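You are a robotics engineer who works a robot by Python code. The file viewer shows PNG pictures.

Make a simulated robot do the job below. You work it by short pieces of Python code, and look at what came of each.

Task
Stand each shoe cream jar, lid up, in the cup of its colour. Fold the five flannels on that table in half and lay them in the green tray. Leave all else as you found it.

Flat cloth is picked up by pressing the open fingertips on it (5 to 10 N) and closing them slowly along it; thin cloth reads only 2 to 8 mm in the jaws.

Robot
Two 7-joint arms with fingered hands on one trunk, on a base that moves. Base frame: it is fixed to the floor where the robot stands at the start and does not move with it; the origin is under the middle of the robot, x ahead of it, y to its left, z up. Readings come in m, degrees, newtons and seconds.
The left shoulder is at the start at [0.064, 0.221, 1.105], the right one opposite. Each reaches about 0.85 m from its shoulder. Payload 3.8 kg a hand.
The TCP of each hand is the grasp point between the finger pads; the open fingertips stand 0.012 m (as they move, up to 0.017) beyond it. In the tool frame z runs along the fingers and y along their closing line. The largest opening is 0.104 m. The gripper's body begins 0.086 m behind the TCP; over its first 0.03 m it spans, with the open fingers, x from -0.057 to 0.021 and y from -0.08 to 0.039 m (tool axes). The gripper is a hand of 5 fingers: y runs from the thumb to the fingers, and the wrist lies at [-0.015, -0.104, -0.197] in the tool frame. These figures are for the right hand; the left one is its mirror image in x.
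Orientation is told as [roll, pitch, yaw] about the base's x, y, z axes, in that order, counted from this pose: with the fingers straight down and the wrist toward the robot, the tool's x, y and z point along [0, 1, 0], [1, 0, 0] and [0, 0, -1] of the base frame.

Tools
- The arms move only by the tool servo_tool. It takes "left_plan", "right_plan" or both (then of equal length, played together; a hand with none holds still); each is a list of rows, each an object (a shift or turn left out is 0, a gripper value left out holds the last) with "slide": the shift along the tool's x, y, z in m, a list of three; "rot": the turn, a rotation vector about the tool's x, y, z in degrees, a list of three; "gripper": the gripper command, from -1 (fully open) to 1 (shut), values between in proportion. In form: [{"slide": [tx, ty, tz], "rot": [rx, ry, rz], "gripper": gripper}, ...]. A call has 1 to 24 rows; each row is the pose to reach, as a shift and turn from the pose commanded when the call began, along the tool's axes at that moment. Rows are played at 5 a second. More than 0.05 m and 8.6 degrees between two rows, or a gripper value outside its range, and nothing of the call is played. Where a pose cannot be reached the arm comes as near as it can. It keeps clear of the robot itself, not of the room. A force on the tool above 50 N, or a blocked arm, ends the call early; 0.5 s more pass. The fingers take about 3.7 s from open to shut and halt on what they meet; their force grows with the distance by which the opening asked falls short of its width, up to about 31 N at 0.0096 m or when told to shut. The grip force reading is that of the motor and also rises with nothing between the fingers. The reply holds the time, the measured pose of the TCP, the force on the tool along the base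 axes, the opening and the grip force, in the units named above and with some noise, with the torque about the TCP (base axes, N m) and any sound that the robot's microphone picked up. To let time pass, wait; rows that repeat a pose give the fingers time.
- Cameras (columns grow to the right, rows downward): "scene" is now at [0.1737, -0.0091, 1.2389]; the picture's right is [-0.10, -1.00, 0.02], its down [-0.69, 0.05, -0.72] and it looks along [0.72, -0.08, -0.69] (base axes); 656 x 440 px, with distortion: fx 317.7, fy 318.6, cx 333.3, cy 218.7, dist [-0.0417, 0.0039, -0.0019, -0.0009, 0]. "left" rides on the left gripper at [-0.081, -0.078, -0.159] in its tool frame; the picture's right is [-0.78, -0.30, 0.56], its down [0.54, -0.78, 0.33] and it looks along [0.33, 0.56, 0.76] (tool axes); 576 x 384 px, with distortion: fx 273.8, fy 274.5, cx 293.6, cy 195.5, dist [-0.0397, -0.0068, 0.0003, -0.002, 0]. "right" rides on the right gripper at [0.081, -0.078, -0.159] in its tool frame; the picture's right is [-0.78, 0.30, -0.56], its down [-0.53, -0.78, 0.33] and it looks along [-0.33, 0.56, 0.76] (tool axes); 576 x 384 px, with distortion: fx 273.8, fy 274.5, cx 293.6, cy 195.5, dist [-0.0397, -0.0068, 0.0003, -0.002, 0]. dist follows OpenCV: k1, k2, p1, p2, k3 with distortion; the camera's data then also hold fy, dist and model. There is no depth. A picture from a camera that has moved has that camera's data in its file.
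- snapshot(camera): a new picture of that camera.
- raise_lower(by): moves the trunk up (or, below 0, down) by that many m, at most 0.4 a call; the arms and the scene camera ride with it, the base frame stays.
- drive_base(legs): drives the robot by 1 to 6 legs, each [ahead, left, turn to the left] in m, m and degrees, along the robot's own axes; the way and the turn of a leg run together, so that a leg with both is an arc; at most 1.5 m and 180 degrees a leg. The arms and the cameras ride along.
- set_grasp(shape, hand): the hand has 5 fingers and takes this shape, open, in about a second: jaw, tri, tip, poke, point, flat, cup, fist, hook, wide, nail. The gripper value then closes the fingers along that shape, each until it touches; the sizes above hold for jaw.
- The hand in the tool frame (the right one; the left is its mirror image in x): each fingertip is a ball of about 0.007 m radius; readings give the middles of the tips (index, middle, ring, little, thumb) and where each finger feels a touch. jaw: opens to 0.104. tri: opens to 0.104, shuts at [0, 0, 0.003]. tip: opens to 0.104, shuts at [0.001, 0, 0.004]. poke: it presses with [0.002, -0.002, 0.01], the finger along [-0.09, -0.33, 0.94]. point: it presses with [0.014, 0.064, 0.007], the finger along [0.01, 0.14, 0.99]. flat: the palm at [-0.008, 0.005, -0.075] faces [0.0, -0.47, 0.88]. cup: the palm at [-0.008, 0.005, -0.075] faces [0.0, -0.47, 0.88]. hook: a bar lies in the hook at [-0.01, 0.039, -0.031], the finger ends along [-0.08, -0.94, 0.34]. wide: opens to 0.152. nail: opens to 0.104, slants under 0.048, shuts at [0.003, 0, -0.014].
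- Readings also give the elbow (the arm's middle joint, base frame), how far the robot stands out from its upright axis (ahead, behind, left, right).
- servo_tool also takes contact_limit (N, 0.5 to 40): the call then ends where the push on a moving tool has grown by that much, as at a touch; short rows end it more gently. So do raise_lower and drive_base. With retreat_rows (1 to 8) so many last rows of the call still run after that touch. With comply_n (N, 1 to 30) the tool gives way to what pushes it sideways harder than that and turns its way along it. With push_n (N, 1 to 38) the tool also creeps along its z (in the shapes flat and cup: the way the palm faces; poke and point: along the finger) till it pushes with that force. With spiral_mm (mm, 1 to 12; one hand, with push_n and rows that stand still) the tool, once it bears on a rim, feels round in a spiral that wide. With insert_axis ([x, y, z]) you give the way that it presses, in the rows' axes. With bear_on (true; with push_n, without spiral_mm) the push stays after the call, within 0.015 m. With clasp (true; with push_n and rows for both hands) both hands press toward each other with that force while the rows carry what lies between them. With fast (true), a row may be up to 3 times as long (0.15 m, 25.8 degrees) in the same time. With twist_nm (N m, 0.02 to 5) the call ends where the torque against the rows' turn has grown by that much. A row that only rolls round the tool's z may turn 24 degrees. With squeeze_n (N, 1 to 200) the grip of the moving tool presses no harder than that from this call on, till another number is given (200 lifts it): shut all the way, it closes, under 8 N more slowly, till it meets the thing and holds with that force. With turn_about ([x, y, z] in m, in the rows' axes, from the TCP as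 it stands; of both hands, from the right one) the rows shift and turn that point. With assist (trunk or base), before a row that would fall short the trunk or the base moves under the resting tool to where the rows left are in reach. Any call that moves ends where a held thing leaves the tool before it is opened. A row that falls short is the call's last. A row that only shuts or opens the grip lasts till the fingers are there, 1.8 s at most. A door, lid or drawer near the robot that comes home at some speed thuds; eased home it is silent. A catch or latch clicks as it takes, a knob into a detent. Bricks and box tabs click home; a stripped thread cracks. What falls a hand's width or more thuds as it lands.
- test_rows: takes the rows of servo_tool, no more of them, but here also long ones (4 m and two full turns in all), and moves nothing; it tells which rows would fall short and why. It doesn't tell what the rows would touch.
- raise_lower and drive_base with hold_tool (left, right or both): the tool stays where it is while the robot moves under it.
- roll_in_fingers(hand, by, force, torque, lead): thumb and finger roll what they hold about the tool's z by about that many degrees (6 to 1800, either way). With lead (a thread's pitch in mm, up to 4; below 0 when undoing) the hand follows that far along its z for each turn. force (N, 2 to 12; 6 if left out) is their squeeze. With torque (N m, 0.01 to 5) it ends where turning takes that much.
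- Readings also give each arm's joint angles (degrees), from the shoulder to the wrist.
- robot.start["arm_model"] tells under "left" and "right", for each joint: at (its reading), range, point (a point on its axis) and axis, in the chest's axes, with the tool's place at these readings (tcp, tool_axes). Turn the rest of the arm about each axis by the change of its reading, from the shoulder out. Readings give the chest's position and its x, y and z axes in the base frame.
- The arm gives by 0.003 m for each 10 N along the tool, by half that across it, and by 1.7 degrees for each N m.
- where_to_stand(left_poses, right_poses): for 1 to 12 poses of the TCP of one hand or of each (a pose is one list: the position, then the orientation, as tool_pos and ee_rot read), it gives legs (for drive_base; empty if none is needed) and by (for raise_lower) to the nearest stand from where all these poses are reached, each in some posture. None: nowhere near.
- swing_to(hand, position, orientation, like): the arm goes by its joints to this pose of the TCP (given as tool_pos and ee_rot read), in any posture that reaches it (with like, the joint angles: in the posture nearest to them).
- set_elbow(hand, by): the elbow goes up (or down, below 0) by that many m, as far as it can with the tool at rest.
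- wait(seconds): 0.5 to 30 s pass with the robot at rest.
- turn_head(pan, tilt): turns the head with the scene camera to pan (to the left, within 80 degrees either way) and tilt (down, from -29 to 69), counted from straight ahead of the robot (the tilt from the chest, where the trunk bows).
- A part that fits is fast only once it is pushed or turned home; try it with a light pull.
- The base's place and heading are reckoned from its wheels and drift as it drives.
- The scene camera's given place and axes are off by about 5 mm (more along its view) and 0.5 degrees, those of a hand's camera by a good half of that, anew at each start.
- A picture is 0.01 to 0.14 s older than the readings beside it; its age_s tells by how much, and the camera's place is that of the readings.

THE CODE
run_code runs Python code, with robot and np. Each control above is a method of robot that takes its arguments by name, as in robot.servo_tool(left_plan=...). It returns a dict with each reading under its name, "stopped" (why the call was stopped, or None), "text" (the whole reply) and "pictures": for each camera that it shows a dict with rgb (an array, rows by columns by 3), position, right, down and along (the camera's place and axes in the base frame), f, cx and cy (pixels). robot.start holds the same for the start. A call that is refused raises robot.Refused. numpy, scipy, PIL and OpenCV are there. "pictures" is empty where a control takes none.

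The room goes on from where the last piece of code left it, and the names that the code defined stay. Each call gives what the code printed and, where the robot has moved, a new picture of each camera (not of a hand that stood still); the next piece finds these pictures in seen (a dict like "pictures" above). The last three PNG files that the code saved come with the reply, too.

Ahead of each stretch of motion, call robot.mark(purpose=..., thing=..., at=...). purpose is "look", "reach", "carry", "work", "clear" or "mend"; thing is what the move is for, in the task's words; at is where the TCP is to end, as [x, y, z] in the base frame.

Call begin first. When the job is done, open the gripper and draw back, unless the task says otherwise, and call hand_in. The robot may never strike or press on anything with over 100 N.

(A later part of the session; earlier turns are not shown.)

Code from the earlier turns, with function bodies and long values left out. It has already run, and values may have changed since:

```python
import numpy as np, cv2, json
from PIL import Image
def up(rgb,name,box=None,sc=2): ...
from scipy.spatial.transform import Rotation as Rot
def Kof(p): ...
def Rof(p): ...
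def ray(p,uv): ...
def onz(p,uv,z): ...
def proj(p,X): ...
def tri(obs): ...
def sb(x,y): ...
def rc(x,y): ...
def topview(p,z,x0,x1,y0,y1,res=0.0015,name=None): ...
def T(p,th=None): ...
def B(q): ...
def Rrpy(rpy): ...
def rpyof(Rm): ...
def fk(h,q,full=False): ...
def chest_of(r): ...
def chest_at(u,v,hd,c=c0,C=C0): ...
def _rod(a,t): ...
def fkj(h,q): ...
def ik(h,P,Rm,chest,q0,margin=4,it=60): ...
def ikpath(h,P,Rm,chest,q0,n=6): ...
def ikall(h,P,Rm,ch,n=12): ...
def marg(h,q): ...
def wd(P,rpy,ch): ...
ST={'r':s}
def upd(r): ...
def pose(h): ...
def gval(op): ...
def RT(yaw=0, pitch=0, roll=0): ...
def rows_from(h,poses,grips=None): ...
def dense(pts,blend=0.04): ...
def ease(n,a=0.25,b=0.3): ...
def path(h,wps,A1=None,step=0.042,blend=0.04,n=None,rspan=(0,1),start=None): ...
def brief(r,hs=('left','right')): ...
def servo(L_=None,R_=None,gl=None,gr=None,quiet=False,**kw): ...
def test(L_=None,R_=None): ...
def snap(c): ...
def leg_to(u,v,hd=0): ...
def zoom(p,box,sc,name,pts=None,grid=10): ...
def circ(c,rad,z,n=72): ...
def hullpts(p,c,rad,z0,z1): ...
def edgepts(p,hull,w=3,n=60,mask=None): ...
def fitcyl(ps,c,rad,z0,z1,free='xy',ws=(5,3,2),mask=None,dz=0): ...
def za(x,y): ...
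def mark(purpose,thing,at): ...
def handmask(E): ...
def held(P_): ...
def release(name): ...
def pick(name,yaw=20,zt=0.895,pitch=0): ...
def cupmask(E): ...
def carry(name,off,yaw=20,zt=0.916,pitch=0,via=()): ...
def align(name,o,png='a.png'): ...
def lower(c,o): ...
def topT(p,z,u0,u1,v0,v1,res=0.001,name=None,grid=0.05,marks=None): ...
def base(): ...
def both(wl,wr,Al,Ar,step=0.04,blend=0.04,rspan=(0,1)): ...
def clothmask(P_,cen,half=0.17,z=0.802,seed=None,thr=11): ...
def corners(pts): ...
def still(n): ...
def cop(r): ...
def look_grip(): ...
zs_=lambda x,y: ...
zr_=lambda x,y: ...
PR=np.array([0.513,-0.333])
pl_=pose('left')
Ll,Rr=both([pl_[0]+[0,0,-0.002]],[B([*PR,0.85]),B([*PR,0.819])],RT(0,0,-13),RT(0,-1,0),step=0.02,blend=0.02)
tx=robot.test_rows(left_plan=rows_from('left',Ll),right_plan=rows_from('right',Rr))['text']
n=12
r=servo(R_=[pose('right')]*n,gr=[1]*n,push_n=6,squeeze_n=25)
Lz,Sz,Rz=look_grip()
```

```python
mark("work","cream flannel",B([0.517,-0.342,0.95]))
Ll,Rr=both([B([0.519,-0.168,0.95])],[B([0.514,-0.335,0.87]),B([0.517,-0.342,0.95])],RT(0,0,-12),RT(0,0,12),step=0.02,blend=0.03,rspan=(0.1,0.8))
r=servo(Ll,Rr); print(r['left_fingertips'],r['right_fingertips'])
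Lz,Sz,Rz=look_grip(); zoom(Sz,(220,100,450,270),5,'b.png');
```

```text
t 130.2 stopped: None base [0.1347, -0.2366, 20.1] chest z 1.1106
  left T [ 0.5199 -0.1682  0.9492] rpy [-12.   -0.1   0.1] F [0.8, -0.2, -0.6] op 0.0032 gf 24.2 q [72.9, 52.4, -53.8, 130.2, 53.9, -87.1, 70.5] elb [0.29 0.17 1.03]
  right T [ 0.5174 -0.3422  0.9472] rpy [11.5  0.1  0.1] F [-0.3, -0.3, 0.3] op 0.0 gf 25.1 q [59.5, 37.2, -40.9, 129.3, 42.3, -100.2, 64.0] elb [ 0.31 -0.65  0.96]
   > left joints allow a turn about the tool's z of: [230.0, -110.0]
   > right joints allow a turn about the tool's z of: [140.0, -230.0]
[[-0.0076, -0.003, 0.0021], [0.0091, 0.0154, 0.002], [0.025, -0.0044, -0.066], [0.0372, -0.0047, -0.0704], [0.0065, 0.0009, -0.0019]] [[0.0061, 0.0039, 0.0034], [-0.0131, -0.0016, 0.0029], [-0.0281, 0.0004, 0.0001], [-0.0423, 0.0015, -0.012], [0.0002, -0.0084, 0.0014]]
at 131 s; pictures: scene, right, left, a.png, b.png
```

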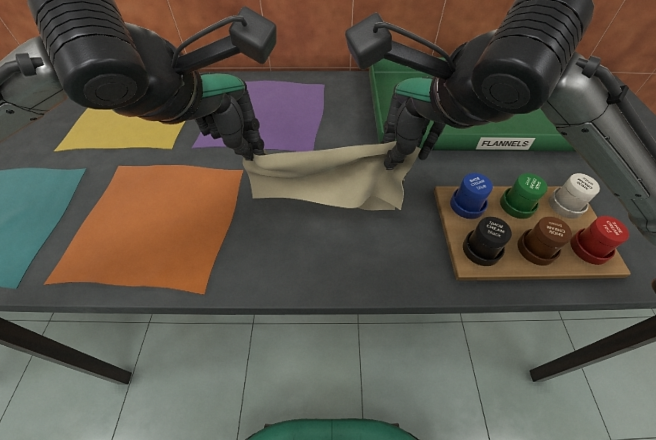

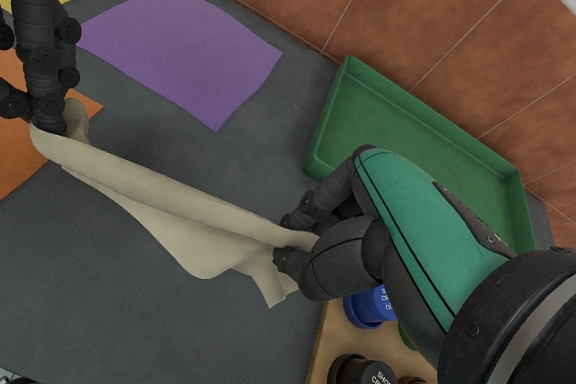

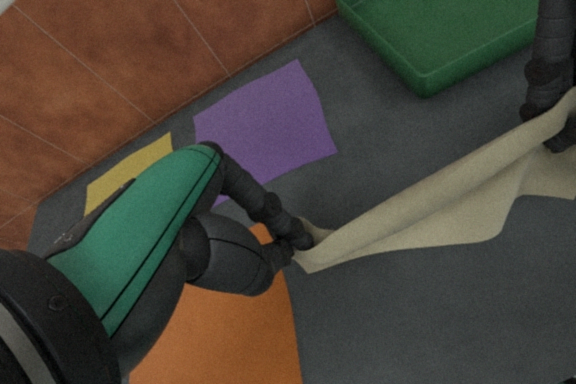

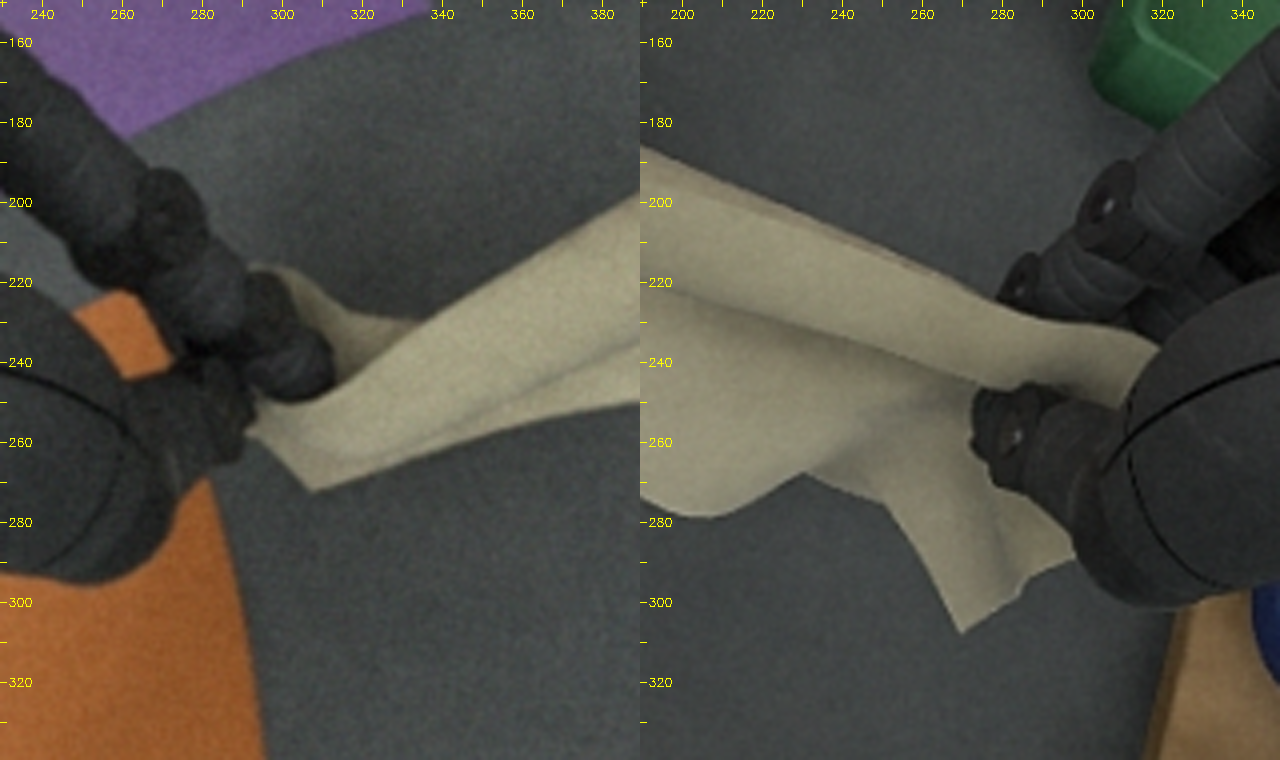

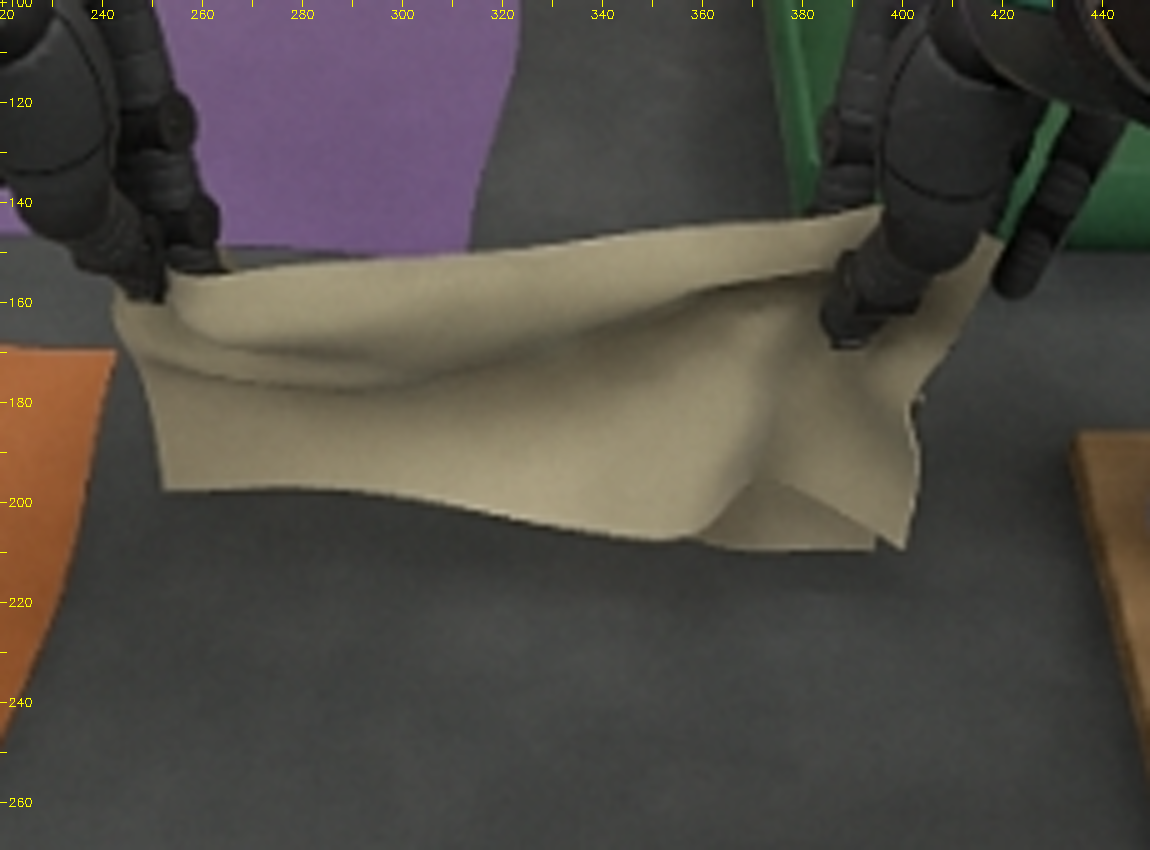

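```python
print('NL',T(tri([(Sz,(252,197.3)),(Lz,(307.5,272))])[0]),'NR',T(tri([(Sz,(400.5,209.3)),(Rz,(269.5,307.5))])[0]))
JARS=[np.array([u,v]) for u in (0.459,0.548) for v in (-0.502,-0.591,-0.68)]
def segd(a,b,p):
    t=np.clip((p-a)@(b-a)/((b-a)@(b-a)),0,1); return np.linalg.norm(a+t*(b-a)-p)
def chest_rel(u,v):
    c,C=chest_of(ST['r']); b=base(); Z=Rot.from_euler('z',-b[2],degrees=True).as_matrix()
    return B([u,v,0])+Z@(c-B([b[0],b[1],0])),Z@C
def simarm(h,poses,ch,q,show=True):
    q=np.array(q,float); worst=9
    for P,A in poses:
        q,ep,er=ikpath(h,P,A,ch,q,n=4); _,_,_,pts=fkj(h,q); W=T(ch[0]+pts@ch[1].T)
        wr=T(P+A@np.array([-0.015 if h=='right' else 0.015,-0.104,-0.197])); cam=T(P+A@np.array([0.081 if h=='right' else -0.081,-0.078,-0.159]))
        dj=min(min(segd(W[3],wr,np.r_[j,0.855])-0.055,np.linalg.norm(W[3]-np.r_[j,0.855])-0.09,np.linalg.norm(wr-np.r_[j,0.855])-0.07,np.linalg.norm(cam-np.r_[j,0.855])-0.045) for j in JARS)
        worst=min(worst,dj)
        if show: print(h[0],np.round(T(P),3),np.round(q),'err %.0f'%ep,'elb',np.round(W[3],2),'wr',np.round(wr,2),'jar clr %.3f'%dj)
    return q,worst
for vc in (-0.72,-0.52):
  ch=chest_rel(0.14,vc)
  for h,sg in (('left',1),('right',-1)):
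    ps=[(B([u,vc+sg*0.087,z]),RT(0,pt,-sg*12)) for u,z,pt in ((0.62,0.95,0),(0.93,0.96,-25),(0.965,0.89,-28),(0.89,0.835,-30),(0.76,0.835,-30))]
    simarm(h,ps,ch,ST['r'][h+'_joint angles'])
```

```text
NL [ 0.5327 -0.1416  0.8496] NR [ 0.4895 -0.3634  0.8745]
l [ 0.62  -0.633  0.95 ] [ 74.  49. -55. 128.  53. -88.  71.] err 0 elb [ 0.4  -0.29  1.02] wr [ 0.52 -0.58  1.14] jar clr 0.180
l [ 0.93  -0.633  0.96 ] [ 83.  22. -60.  64.  34. -46.  46.] err 0 elb [ 0.47 -0.41  1.03] wr [ 0.76 -0.58  1.09] jar clr 0.107
l [ 0.965 -0.633  0.89 ] [ 80.  14. -62.  46.  30. -30.  45.] err 0 elb [ 0.48 -0.45  1.01] wr [ 0.78 -0.58  1.01] jar clr 0.078
l [ 0.89  -0.633  0.835] [ 65.  26. -59.  74.   8. -36.  63.] err 0 elb [ 0.43 -0.39  0.95] wr [ 0.71 -0.58  0.95] jar clr 0.043
l [ 0.76  -0.633  0.835] [ 50.  41. -56. 109.  -1. -51.  73.] err 0 elb [ 0.36 -0.33  0.93] wr [ 0.58 -0.58  0.95] jar clr 0.027
r [ 0.62  -0.807  0.95 ] [ 59.  39. -39. 128.  44. -98.  62.] err 0 elb [ 0.39 -1.11  0.96] wr [ 0.52 -0.86  1.14] jar clr 0.234
r [ 0.93  -0.807  0.96 ] [ 76.  17. -46.  64.  27. -49.  38.] err 0 elb [ 0.47 -1.01  1.  ] wr [ 0.76 -0.86  1.09] jar clr 0.267
r [ 0.965 -0.807  0.89 ] [ 75.  11. -47.  46.  24. -32.  36.] err 0 elb [ 0.47 -0.97  1.  ] wr [ 0.78 -0.86  1.01] jar clr 0.235
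r [ 0.89  -0.807  0.835] [ 57.  21. -45.  74.   7. -37.  50.] err 0 elb [ 0.42 -1.02  0.92] wr [ 0.71 -0.86  0.95] jar clr 0.179
r [ 0.76  -0.807  0.835] [ 38.  33. -42. 109.  -1. -51.  59.] err 0 elb [ 0.34 -1.08  0.89] wr [ 0.58 -0.86  0.95] jar clr 0.089
l [ 0.62  -0.433  0.95 ] [ 74.  49. -55. 128.  53. -88.  71.] err 0 elb [ 0.4  -0.09  1.02] wr [ 0.52 -0.38  1.14] jar clr 0.223
l [ 0.93  -0.433  0.96 ] [ 83.  22. -60.  64.  34. -46.  46.] err 0 elb [ 0.47 -0.21  1.03] wr [ 0.76 -0.38  1.09] jar clr 0.243
l [ 0.965 -0.433  0.89 ] [ 80.  14. -62.  46.  30. -30.  45.] err 0 elb [ 0.48 -0.25  1.01] wr [ 0.78 -0.38  1.01] jar clr 0.202
l [ 0.89  -0.433  0.835] [ 65.  26. -59.  74.   8. -36.  63.] err 0 elb [ 0.43 -0.19  0.95] wr [ 0.71 -0.38  0.95] jar clr 0.151
l [ 0.76  -0.433  0.835] [ 50.  41. -56. 109.  -1. -51.  73.] err 0 elb [ 0.36 -0.13  0.93] wr [ 0.58 -0.38  0.95] jar clr 0.065
r [ 0.62  -0.607  0.95 ] [ 59.  39. -39. 128.  44. -98.  62.] err 0 elb [ 0.39 -0.91  0.96] wr [ 0.52 -0.66  1.14] jar clr 0.166
r [ 0.93  -0.607  0.96 ] [ 76.  17. -46.  64.  27. -49.  38.] err 0 elb [ 0.47 -0.81  1.  ] wr [ 0.76 -0.66  1.09] jar clr 0.104
r [ 0.965 -0.607  0.89 ] [ 75.  11. -47.  46.  24. -32.  36.] err 0 elb [ 0.47 -0.77  1.  ] wr [ 0.78 -0.66  1.01] jar clr 0.079
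r [ 0.89  -0.607  0.835] [ 57.  21. -45.  74.   7. -37.  50.] err 0 elb [ 0.42 -0.82  0.92] wr [ 0.71 -0.66  0.95] jar clr 0.048
r [ 0.76  -0.607  0.835] [ 38.  33. -42. 109.  -1. -51.  59.] err 0 elb [ 0.34 -0.88  0.89] wr [ 0.58 -0.66  0.95] jar clr 0.028
at 131 s; pictures: none, as the robot has not moved
```

```python
mark("carry","cream flannel",B([0.89,-0.807,0.835]))
r=upd(robot.set_elbow(hand='right',by=0.07)); brief(r,['right'])
bu,bv,_=base(); vm=(T(pose('left')[0])[1]+T(pose('right')[0])[1])/2; DC=0.087
Ll,Rr=both([B([bu+0.78,bv+DC,0.985])],[B([bu+0.78,bv-DC,0.985])],RT(0,-25,-12),RT(0,-25,12),step=0.035)
test(Ll,Rr)
r=servo(Ll,Rr)
if r['stopped'] is None:
    r=upd(robot.drive_base(legs=[leg_to(0.14,-0.715)])); brief(r); print(base())
Lz,Sz,Rz=look_grip()
```

```text
t 132.0 stopped: None base [0.1347, -0.2366, 20.1] chest z 1.1103
  right T [ 0.5175 -0.3422  0.9475] rpy [11.8  0.   0.1] F [0.2, -0.3, -0.1] op 0.0 gf 25.0 q [75.8, 47.9, -57.6, 129.4, 51.9, -89.3, 73.9] elb [ 0.31 -0.69  1.03]
TEST: every row is in reach
left fingertips at the last pose, as now bent (base frame): [[0.838, 0.103, 0.983], [0.85, 0.125, 0.988], [0.798, 0.138, 1.037], [0.792, 0.149, 1.038], [0.836, 0.118, 0.986]]
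right fingertips at the last pose, as now bent (base frame): [[0.898, -0.044, 0.984], [0.902, -0.062, 0.979], [0.909, -0.076, 0.98], [0.912, -0.092, 0.988], [0.89, -0.054, 0.981]]
t 135.0 stopped: None base [0.1347, -0.2366, 20.1] chest z 1.1108
  left T [ 0.8254 -0.1814  0.9843] rpy [-11.7 -25.   -0.3] F [0.7, -0.4, 0.0] op 0.0029 gf 25.2 q [84.0, 22.9, -58.5, 67.5, 34.4, -49.5, 45.4] elb [0.38 0.04 1.04]
  right T [ 0.825  -0.3558  0.9845] rpy [ 11.7 -24.8   0.3] F [-0.3, 0.0, 0.0] op 0.0 gf 24.6 q [84.7, 23.6, -59.8, 67.8, 35.3, -49.4, 46.3] elb [ 0.38 -0.58  1.04]
   > left joints allow a turn about the tool's z of: [60.0, -70.0]
   > right joints allow a turn about the tool's z of: [70.0, -60.0]
t 138.4 stopped: None base [0.3709, -0.6254, 19.9] chest z 1.1108
  left T [ 0.9212 -0.6297  0.9842] rpy [-12.  -24.9  -0.3] F [0.7, -0.4, 0.0] op 0.0029 gf 25.3 q [84.0, 22.8, -58.3, 67.3, 34.6, -49.4, 45.5] elb [ 0.47 -0.4   1.04]
  right T [ 0.9199 -0.8036  0.9847] rpy [ 11.7 -24.8   0.1] F [-0.3, 0.2, 0.1] op 0.0 gf 25.1 q [84.8, 23.6, -59.8, 67.7, 35.2, -49.3, 46.4] elb [ 0.47 -1.03  1.04]
[ 0.1341 -0.7146 -0.1389]
at 139 s; pictures: scene, right, left, a.png
```

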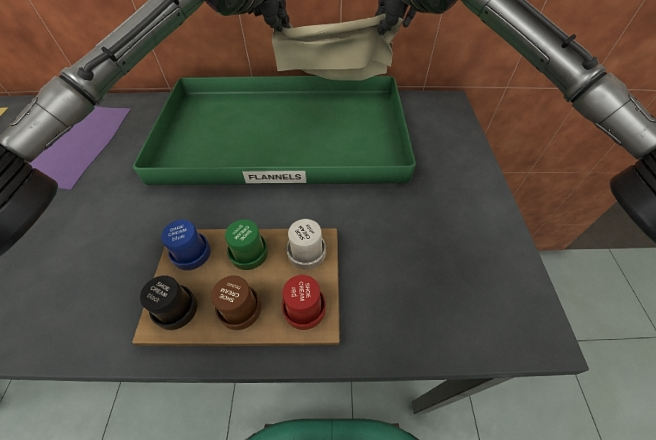

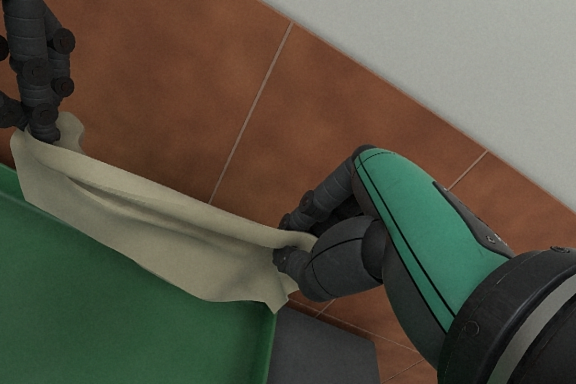

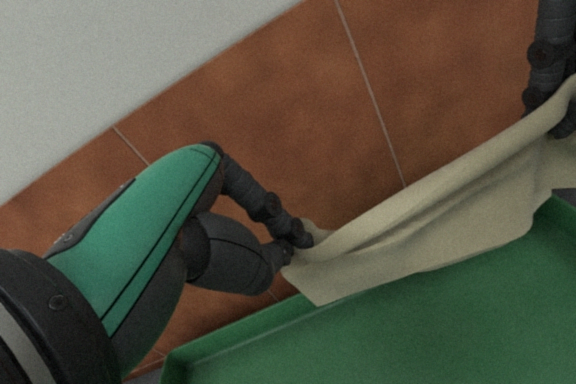

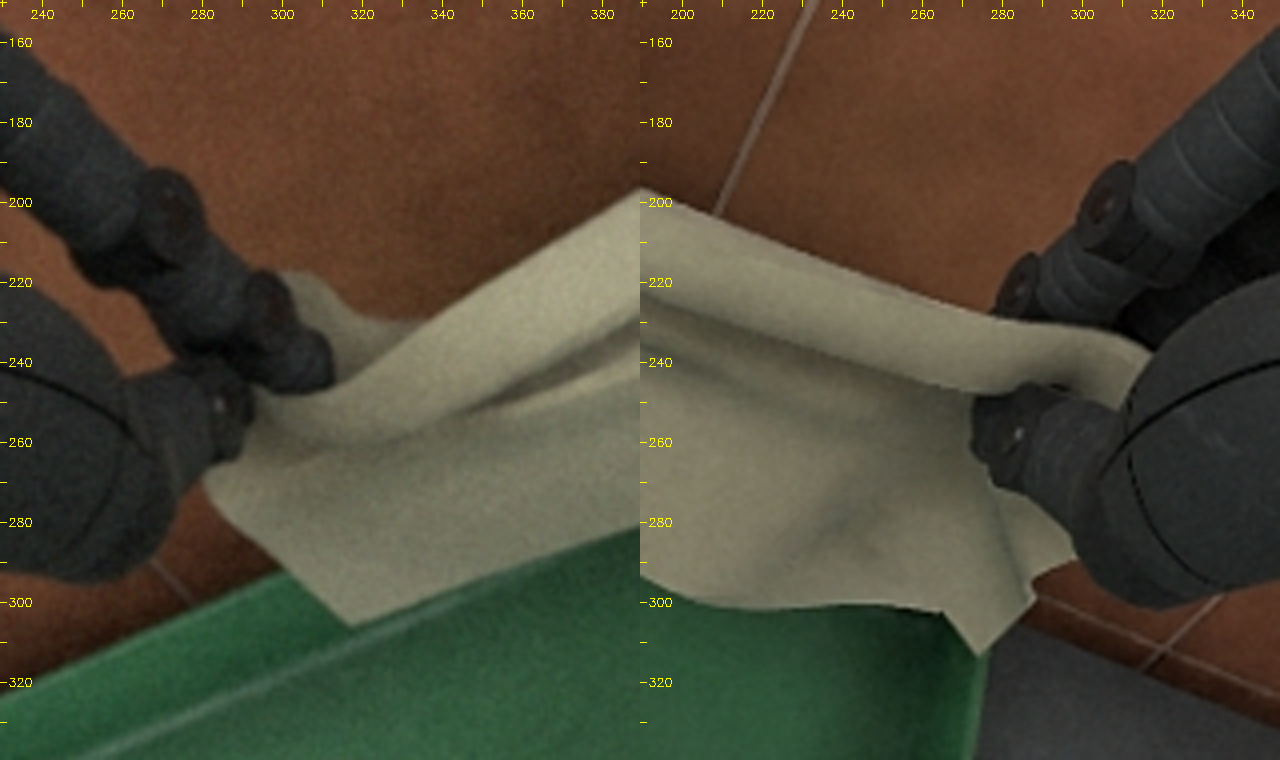

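```python
zoom(Sz,(255,0,425,100),7,'a.png'); topT(Sz,0.84,0.62,1.08,-0.95,-0.28,name='b.png')
```

```text
at 139 s; pictures: a.png, b.png
```

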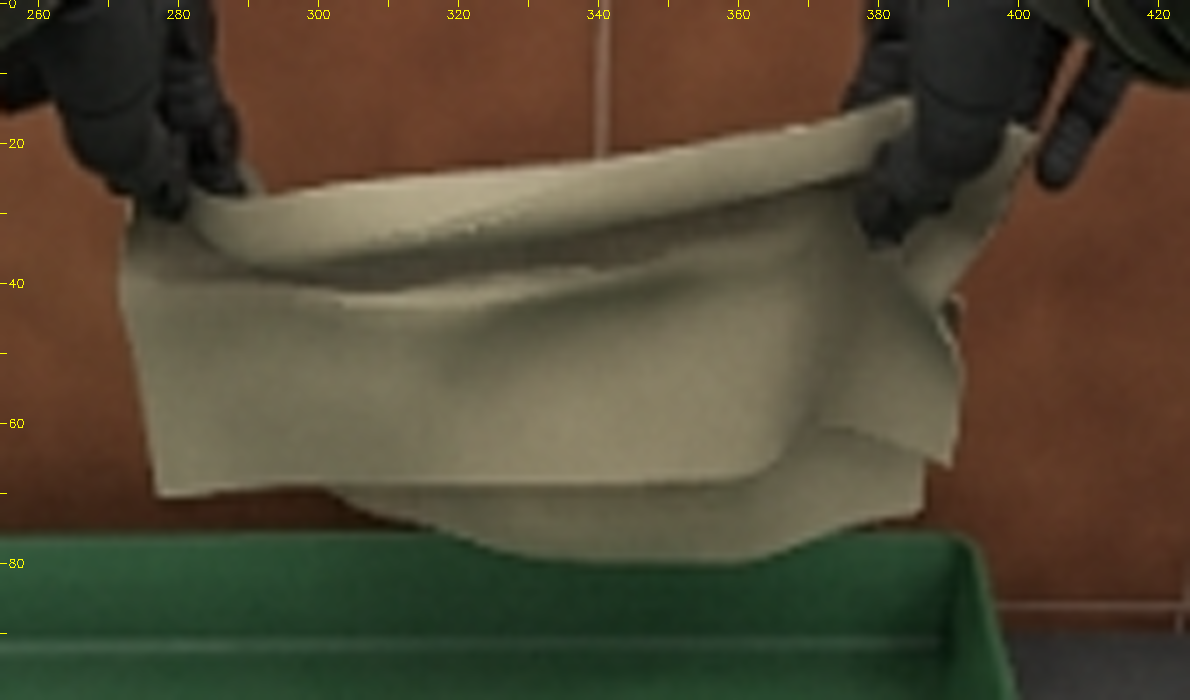

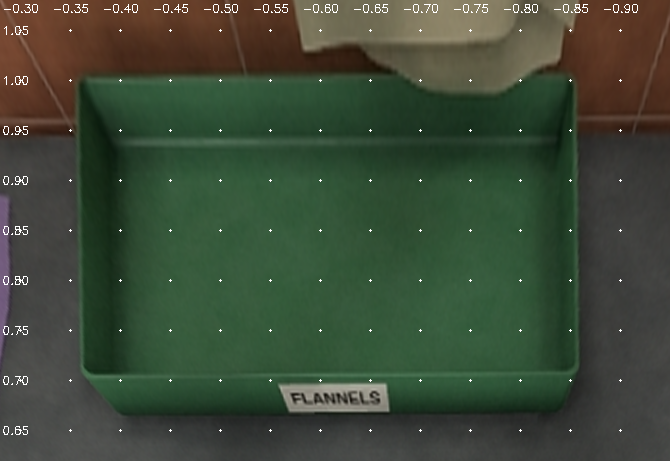

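```python
vc=-0.709
prof=[(0.958,0.935),(0.950,0.895),(0.918,0.858),(0.885,0.840),(0.862,0.837)]
Ll,Rr=both([B([u,vc+DC,z]) for u,z in prof],[B([u,vc-DC,z]) for u,z in prof],RT(0,-32,-12),RT(0,-32,12),step=0.018,blend=0.02)
print(len(Ll)); tx=robot.test_rows(left_plan=rows_from('left',Ll),right_plan=rows_from('right',Rr))['text']; print(tx[:200])
if tx.startswith('every'):
    r=servo(Ll,Rr)
    Lz,Sz,Rz=look_grip(); zoom(Sz,(235,50,435,170),6,'b.png')
```

```text
15
every row is in reach
left fingertips at the last pose, as now bent (base frame): [[1.023, -0.298, 0.835], [1.035, -0.276, 0.842], [0.977, -0.265, 0.885], [0.971, -0.254, 0.887], [1.021, -0.283, 0.838
t 142.3 stopped: None base [0.3709, -0.6253, 19.9] chest z 1.111
  left T [ 0.8617 -0.622   0.837 ] rpy [-12.2 -32.   -0. ] F [1.0, -0.6, -0.4] op 0.0029 gf 25.1 q [57.6, 29.7, -54.3, 83.8, 3.0, -38.7, 64.5] elb [ 0.41 -0.37  0.93]
  right T [ 0.8623 -0.7963  0.8366] rpy [ 12. -32.  -0.] F [-0.1, 0.1, 0.3] op 0.0 gf 24.9 q [59.4, 28.7, -56.9, 82.9, 2.0, -39.5, 66.8] elb [ 0.41 -1.05  0.94]
   > left joints allow a turn about the tool's z of: [40.0, -130.0]
   > right joints allow a turn about the tool's z of: [120.0, -110.0]
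at 142 s; pictures: scene, right, left, a.png, b.png
```

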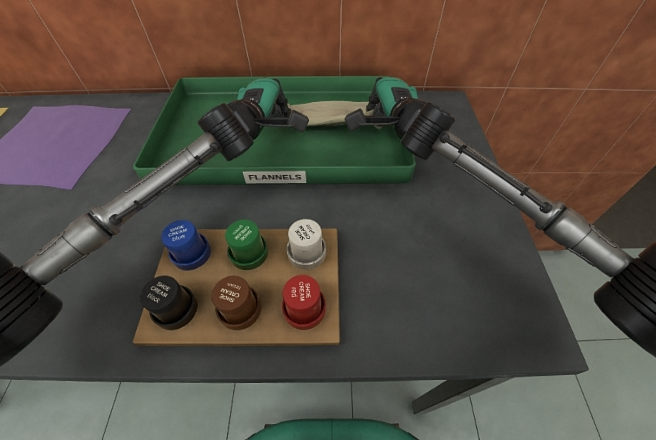

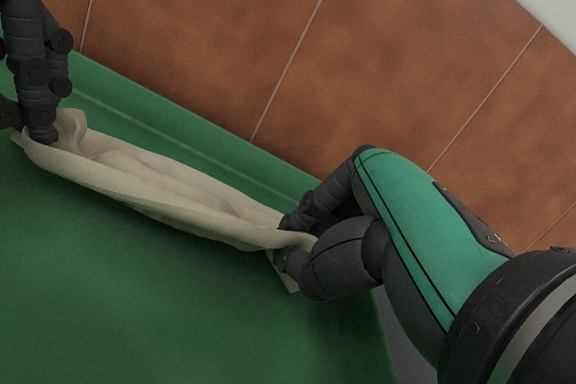

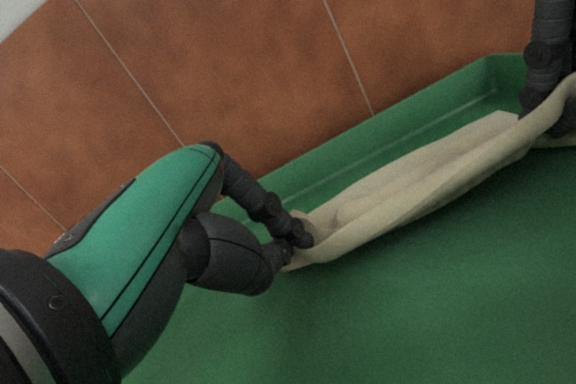

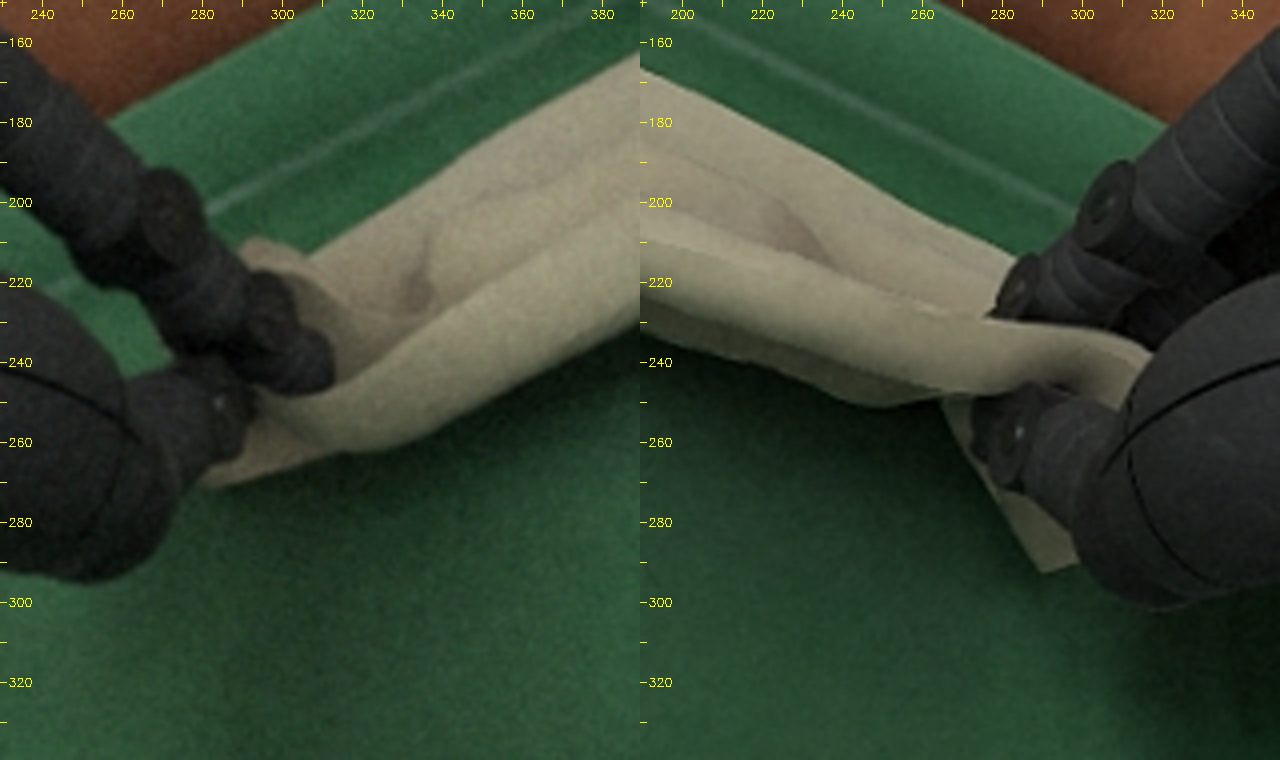

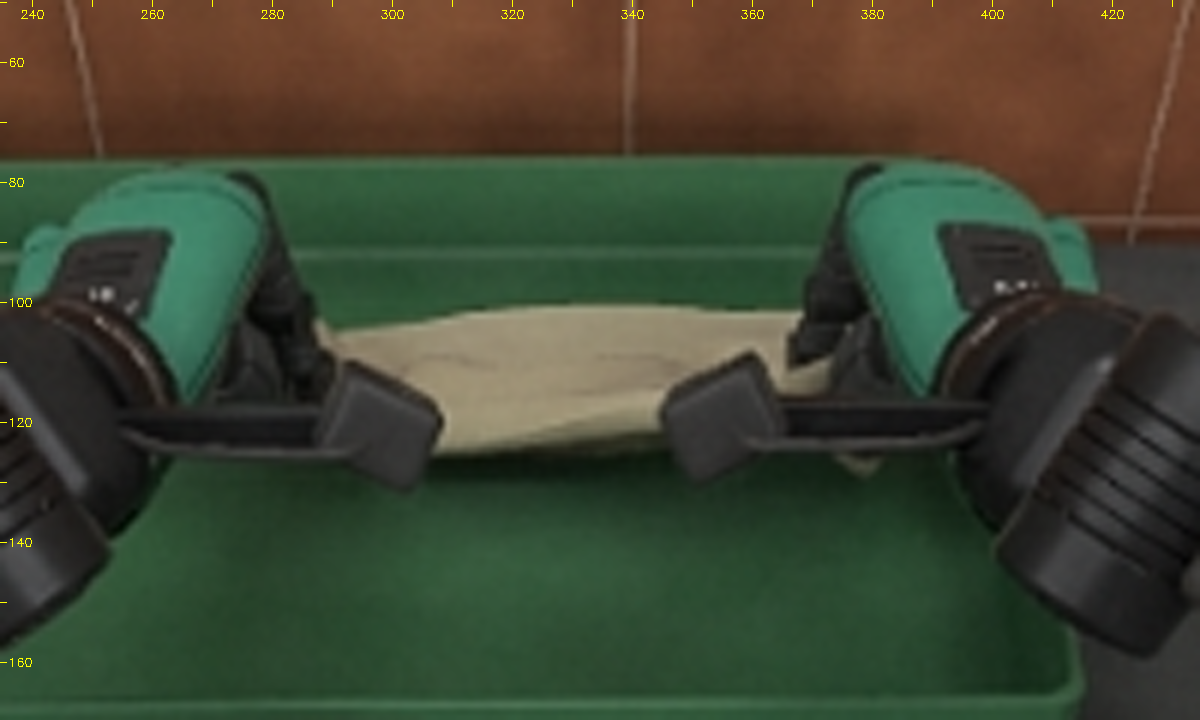

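```python
print(T(tri([(Sz,(378.5,128.5)),(Rz,(290,292.5))])[0]), T(onz(Rz,(290,292.5),0.805)))
Image.fromarray(np.vstack([zoom(Rz,(0,90,340,310),3,None,grid=20),zoom(Lz,(236,60,576,280),3,None,grid=20)])).save('a.png')
Image.fromarray(np.hstack([topT(P_,0.807,0.76,1.02,-0.87,-0.56,res=0.0007,marks=[]) for P_ in (Lz,Sz,Rz)])).save('b.png')
```

```text
[ 0.8389 -0.8073  0.8197] [ 0.8556 -0.8146  0.805 ]
at 142 s; pictures: a.png, b.png
```

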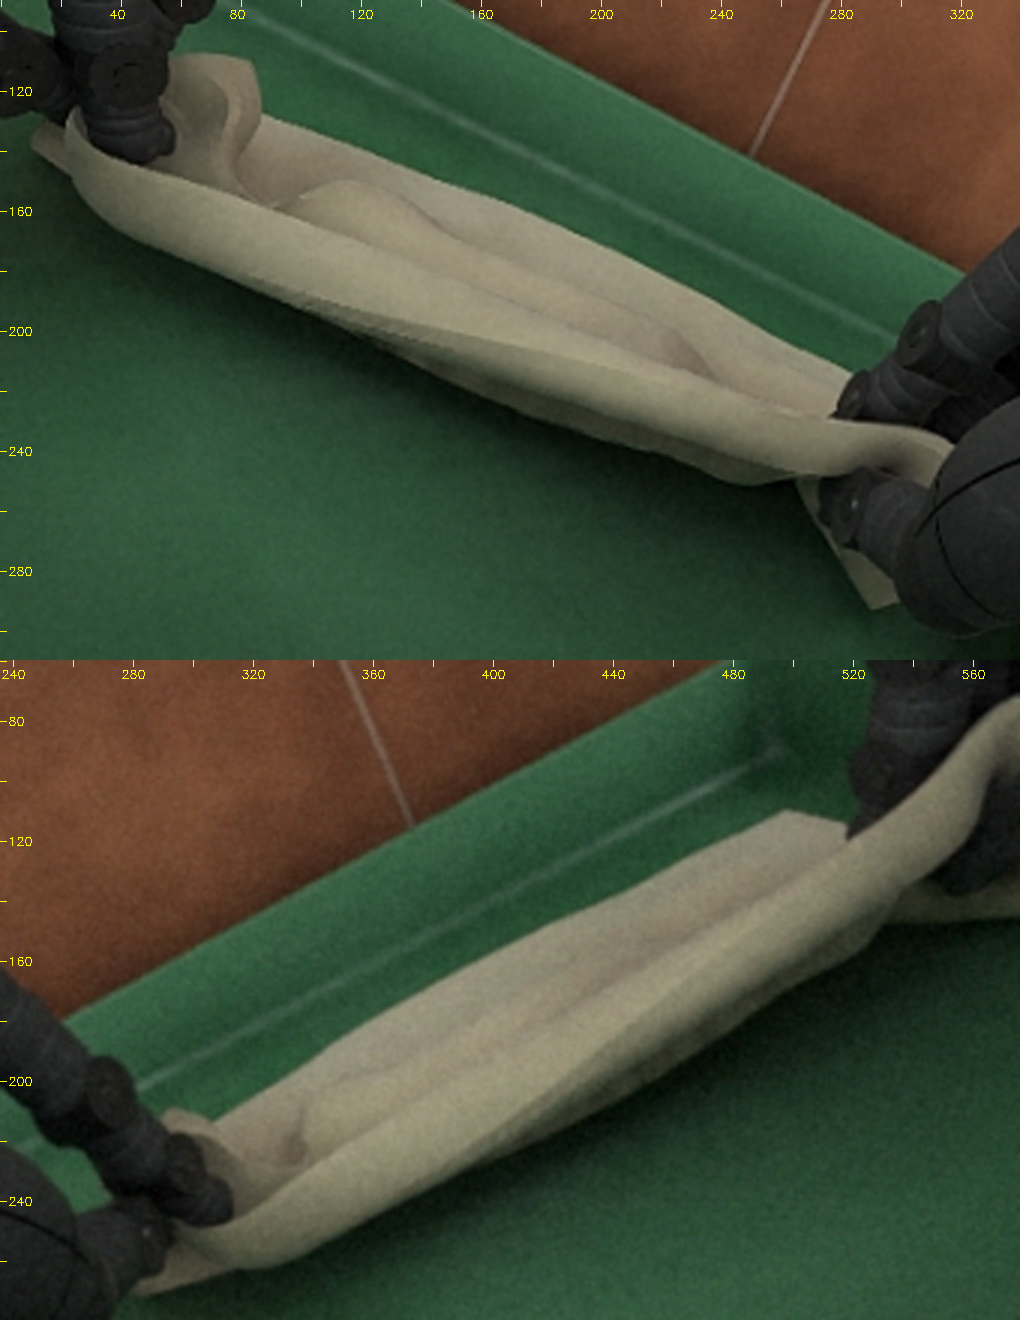

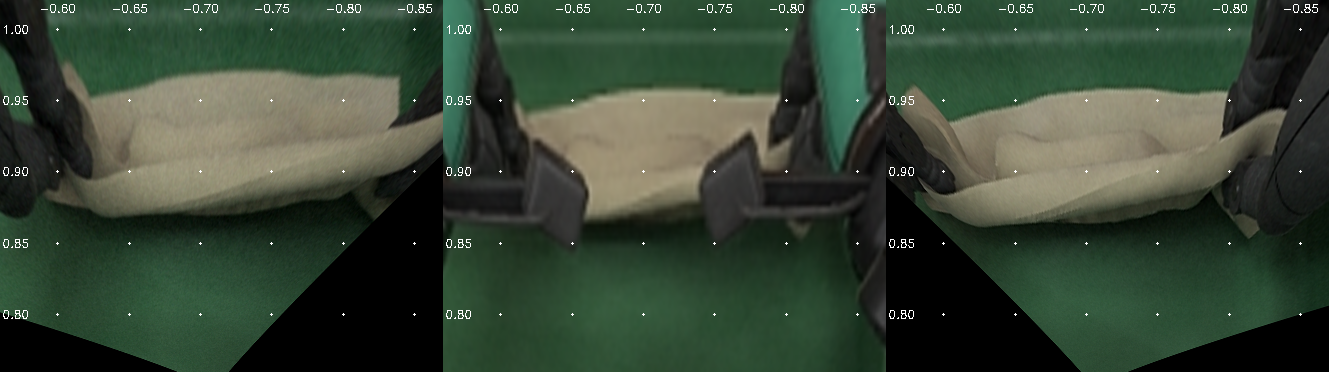

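```python
prof=[(0.826,0.838)]
Ll,Rr=both([B([u,vc+DC+0.002,z]) for u,z in prof],[B([u,vc-DC-0.001,z]) for u,z in prof],RT(0,-32,-12),RT(0,-32,12),step=0.012,blend=0.02)
r=servo(Ll,Rr)
Lz,Sz,Rz=look_grip()
Image.fromarray(np.vstack([zoom(Rz,(0,90,340,310),3,None,grid=20),zoom(Lz,(236,60,576,280),3,None,grid=20)])).save('a.png')
```

```text
t 143.6 stopped: None base [0.3709, -0.6253, 19.9] chest z 1.1106
  left T [ 0.8256 -0.62    0.8383] rpy [-11.7 -32.   -0.2] F [1.1, -0.9, 0.3] op 0.0029 gf 25.1 q [53.8, 34.4, -54.2, 94.0, 0.7, -43.3, 67.3] elb [ 0.39 -0.35  0.93]
  right T [ 0.8263 -0.7966  0.8386] rpy [ 12. -32.  -0.] F [-0.2, 0.5, -0.1] op 0.0 gf 25.0 q [56.0, 33.4, -57.0, 93.1, -0.1, -44.2, 69.8] elb [ 0.4  -1.08  0.93]
   > left joints allow a turn about the tool's z of: [40.0, -170.0]
   > right joints allow a turn about the tool's z of: [170.0, -340.0]
at 144 s; pictures: scene, right, left, a.png
```

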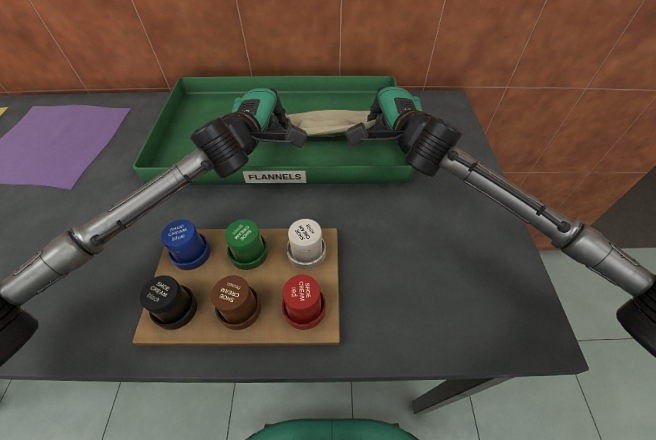

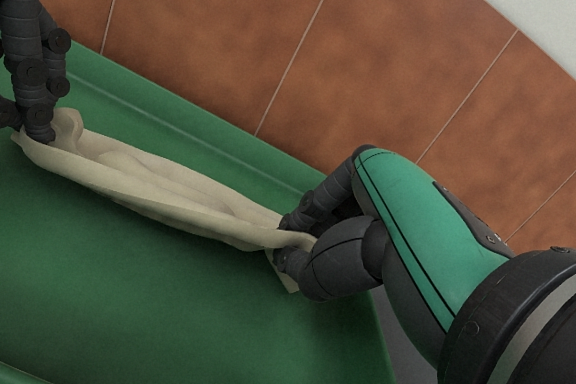

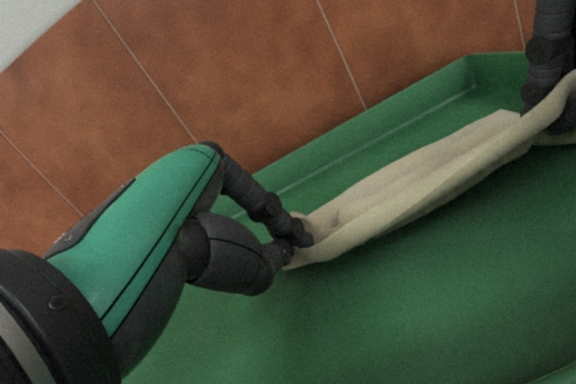

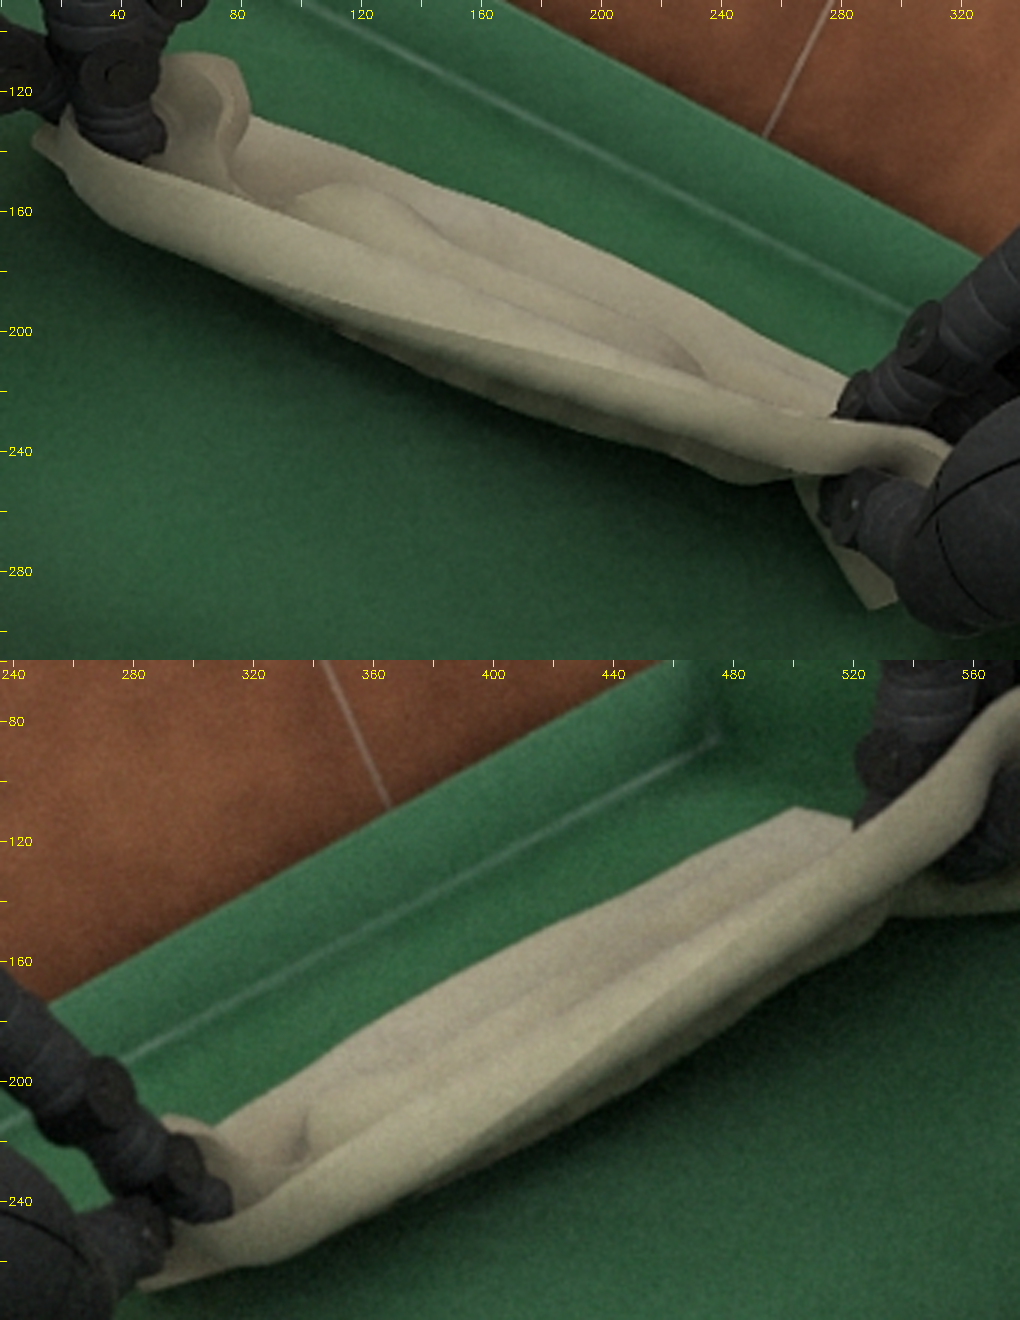

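```python
mark("clear","cream flannel",B([0.76,vc-DC,0.96]))
pl_,pr_=pose('left'),pose('right')
n=6; G=gval(0.036)
r=servo([(pl_[0]+[0,0,0.001*i],pl_[1]) for i in range(1,n+1)],[(pr_[0]+[0,0,0.001*i],pr_[1]) for i in range(1,n+1)],gl=[G]*n,gr=[G]*n)
Lz,Sz,Rz=look_grip()
Image.fromarray(np.vstack([zoom(Rz,(0,90,340,330),3,None,grid=20),zoom(Lz,(236,60,576,330),3,None,grid=20)])).save('a.png')
```

```text
t 146.1 stopped: None base [0.3709, -0.6253, 19.9] chest z 1.1106
  left T [ 0.8259 -0.6198  0.8441] rpy [-11.6 -32.1  -0.3] F [0.4, 0.1, -0.2] op 0.036 gf 0.0 q [54.3, 34.6, -54.1, 94.4, 1.6, -43.8, 66.7] elb [ 0.39 -0.35  0.93]
  right T [ 0.8263 -0.7968  0.8441] rpy [ 12. -32.  -0.] F [0.4, -0.5, 0.4] op 0.0351 gf 0.0 q [56.4, 33.6, -56.8, 93.7, 0.8, -44.7, 69.2] elb [ 0.4  -1.08  0.93]
   > left joints allow a turn about the tool's z of: [40.0, -170.0]
   > right joints allow a turn about the tool's z of: [170.0, -340.0]
at 146 s; pictures: scene, right, left, a.png
```

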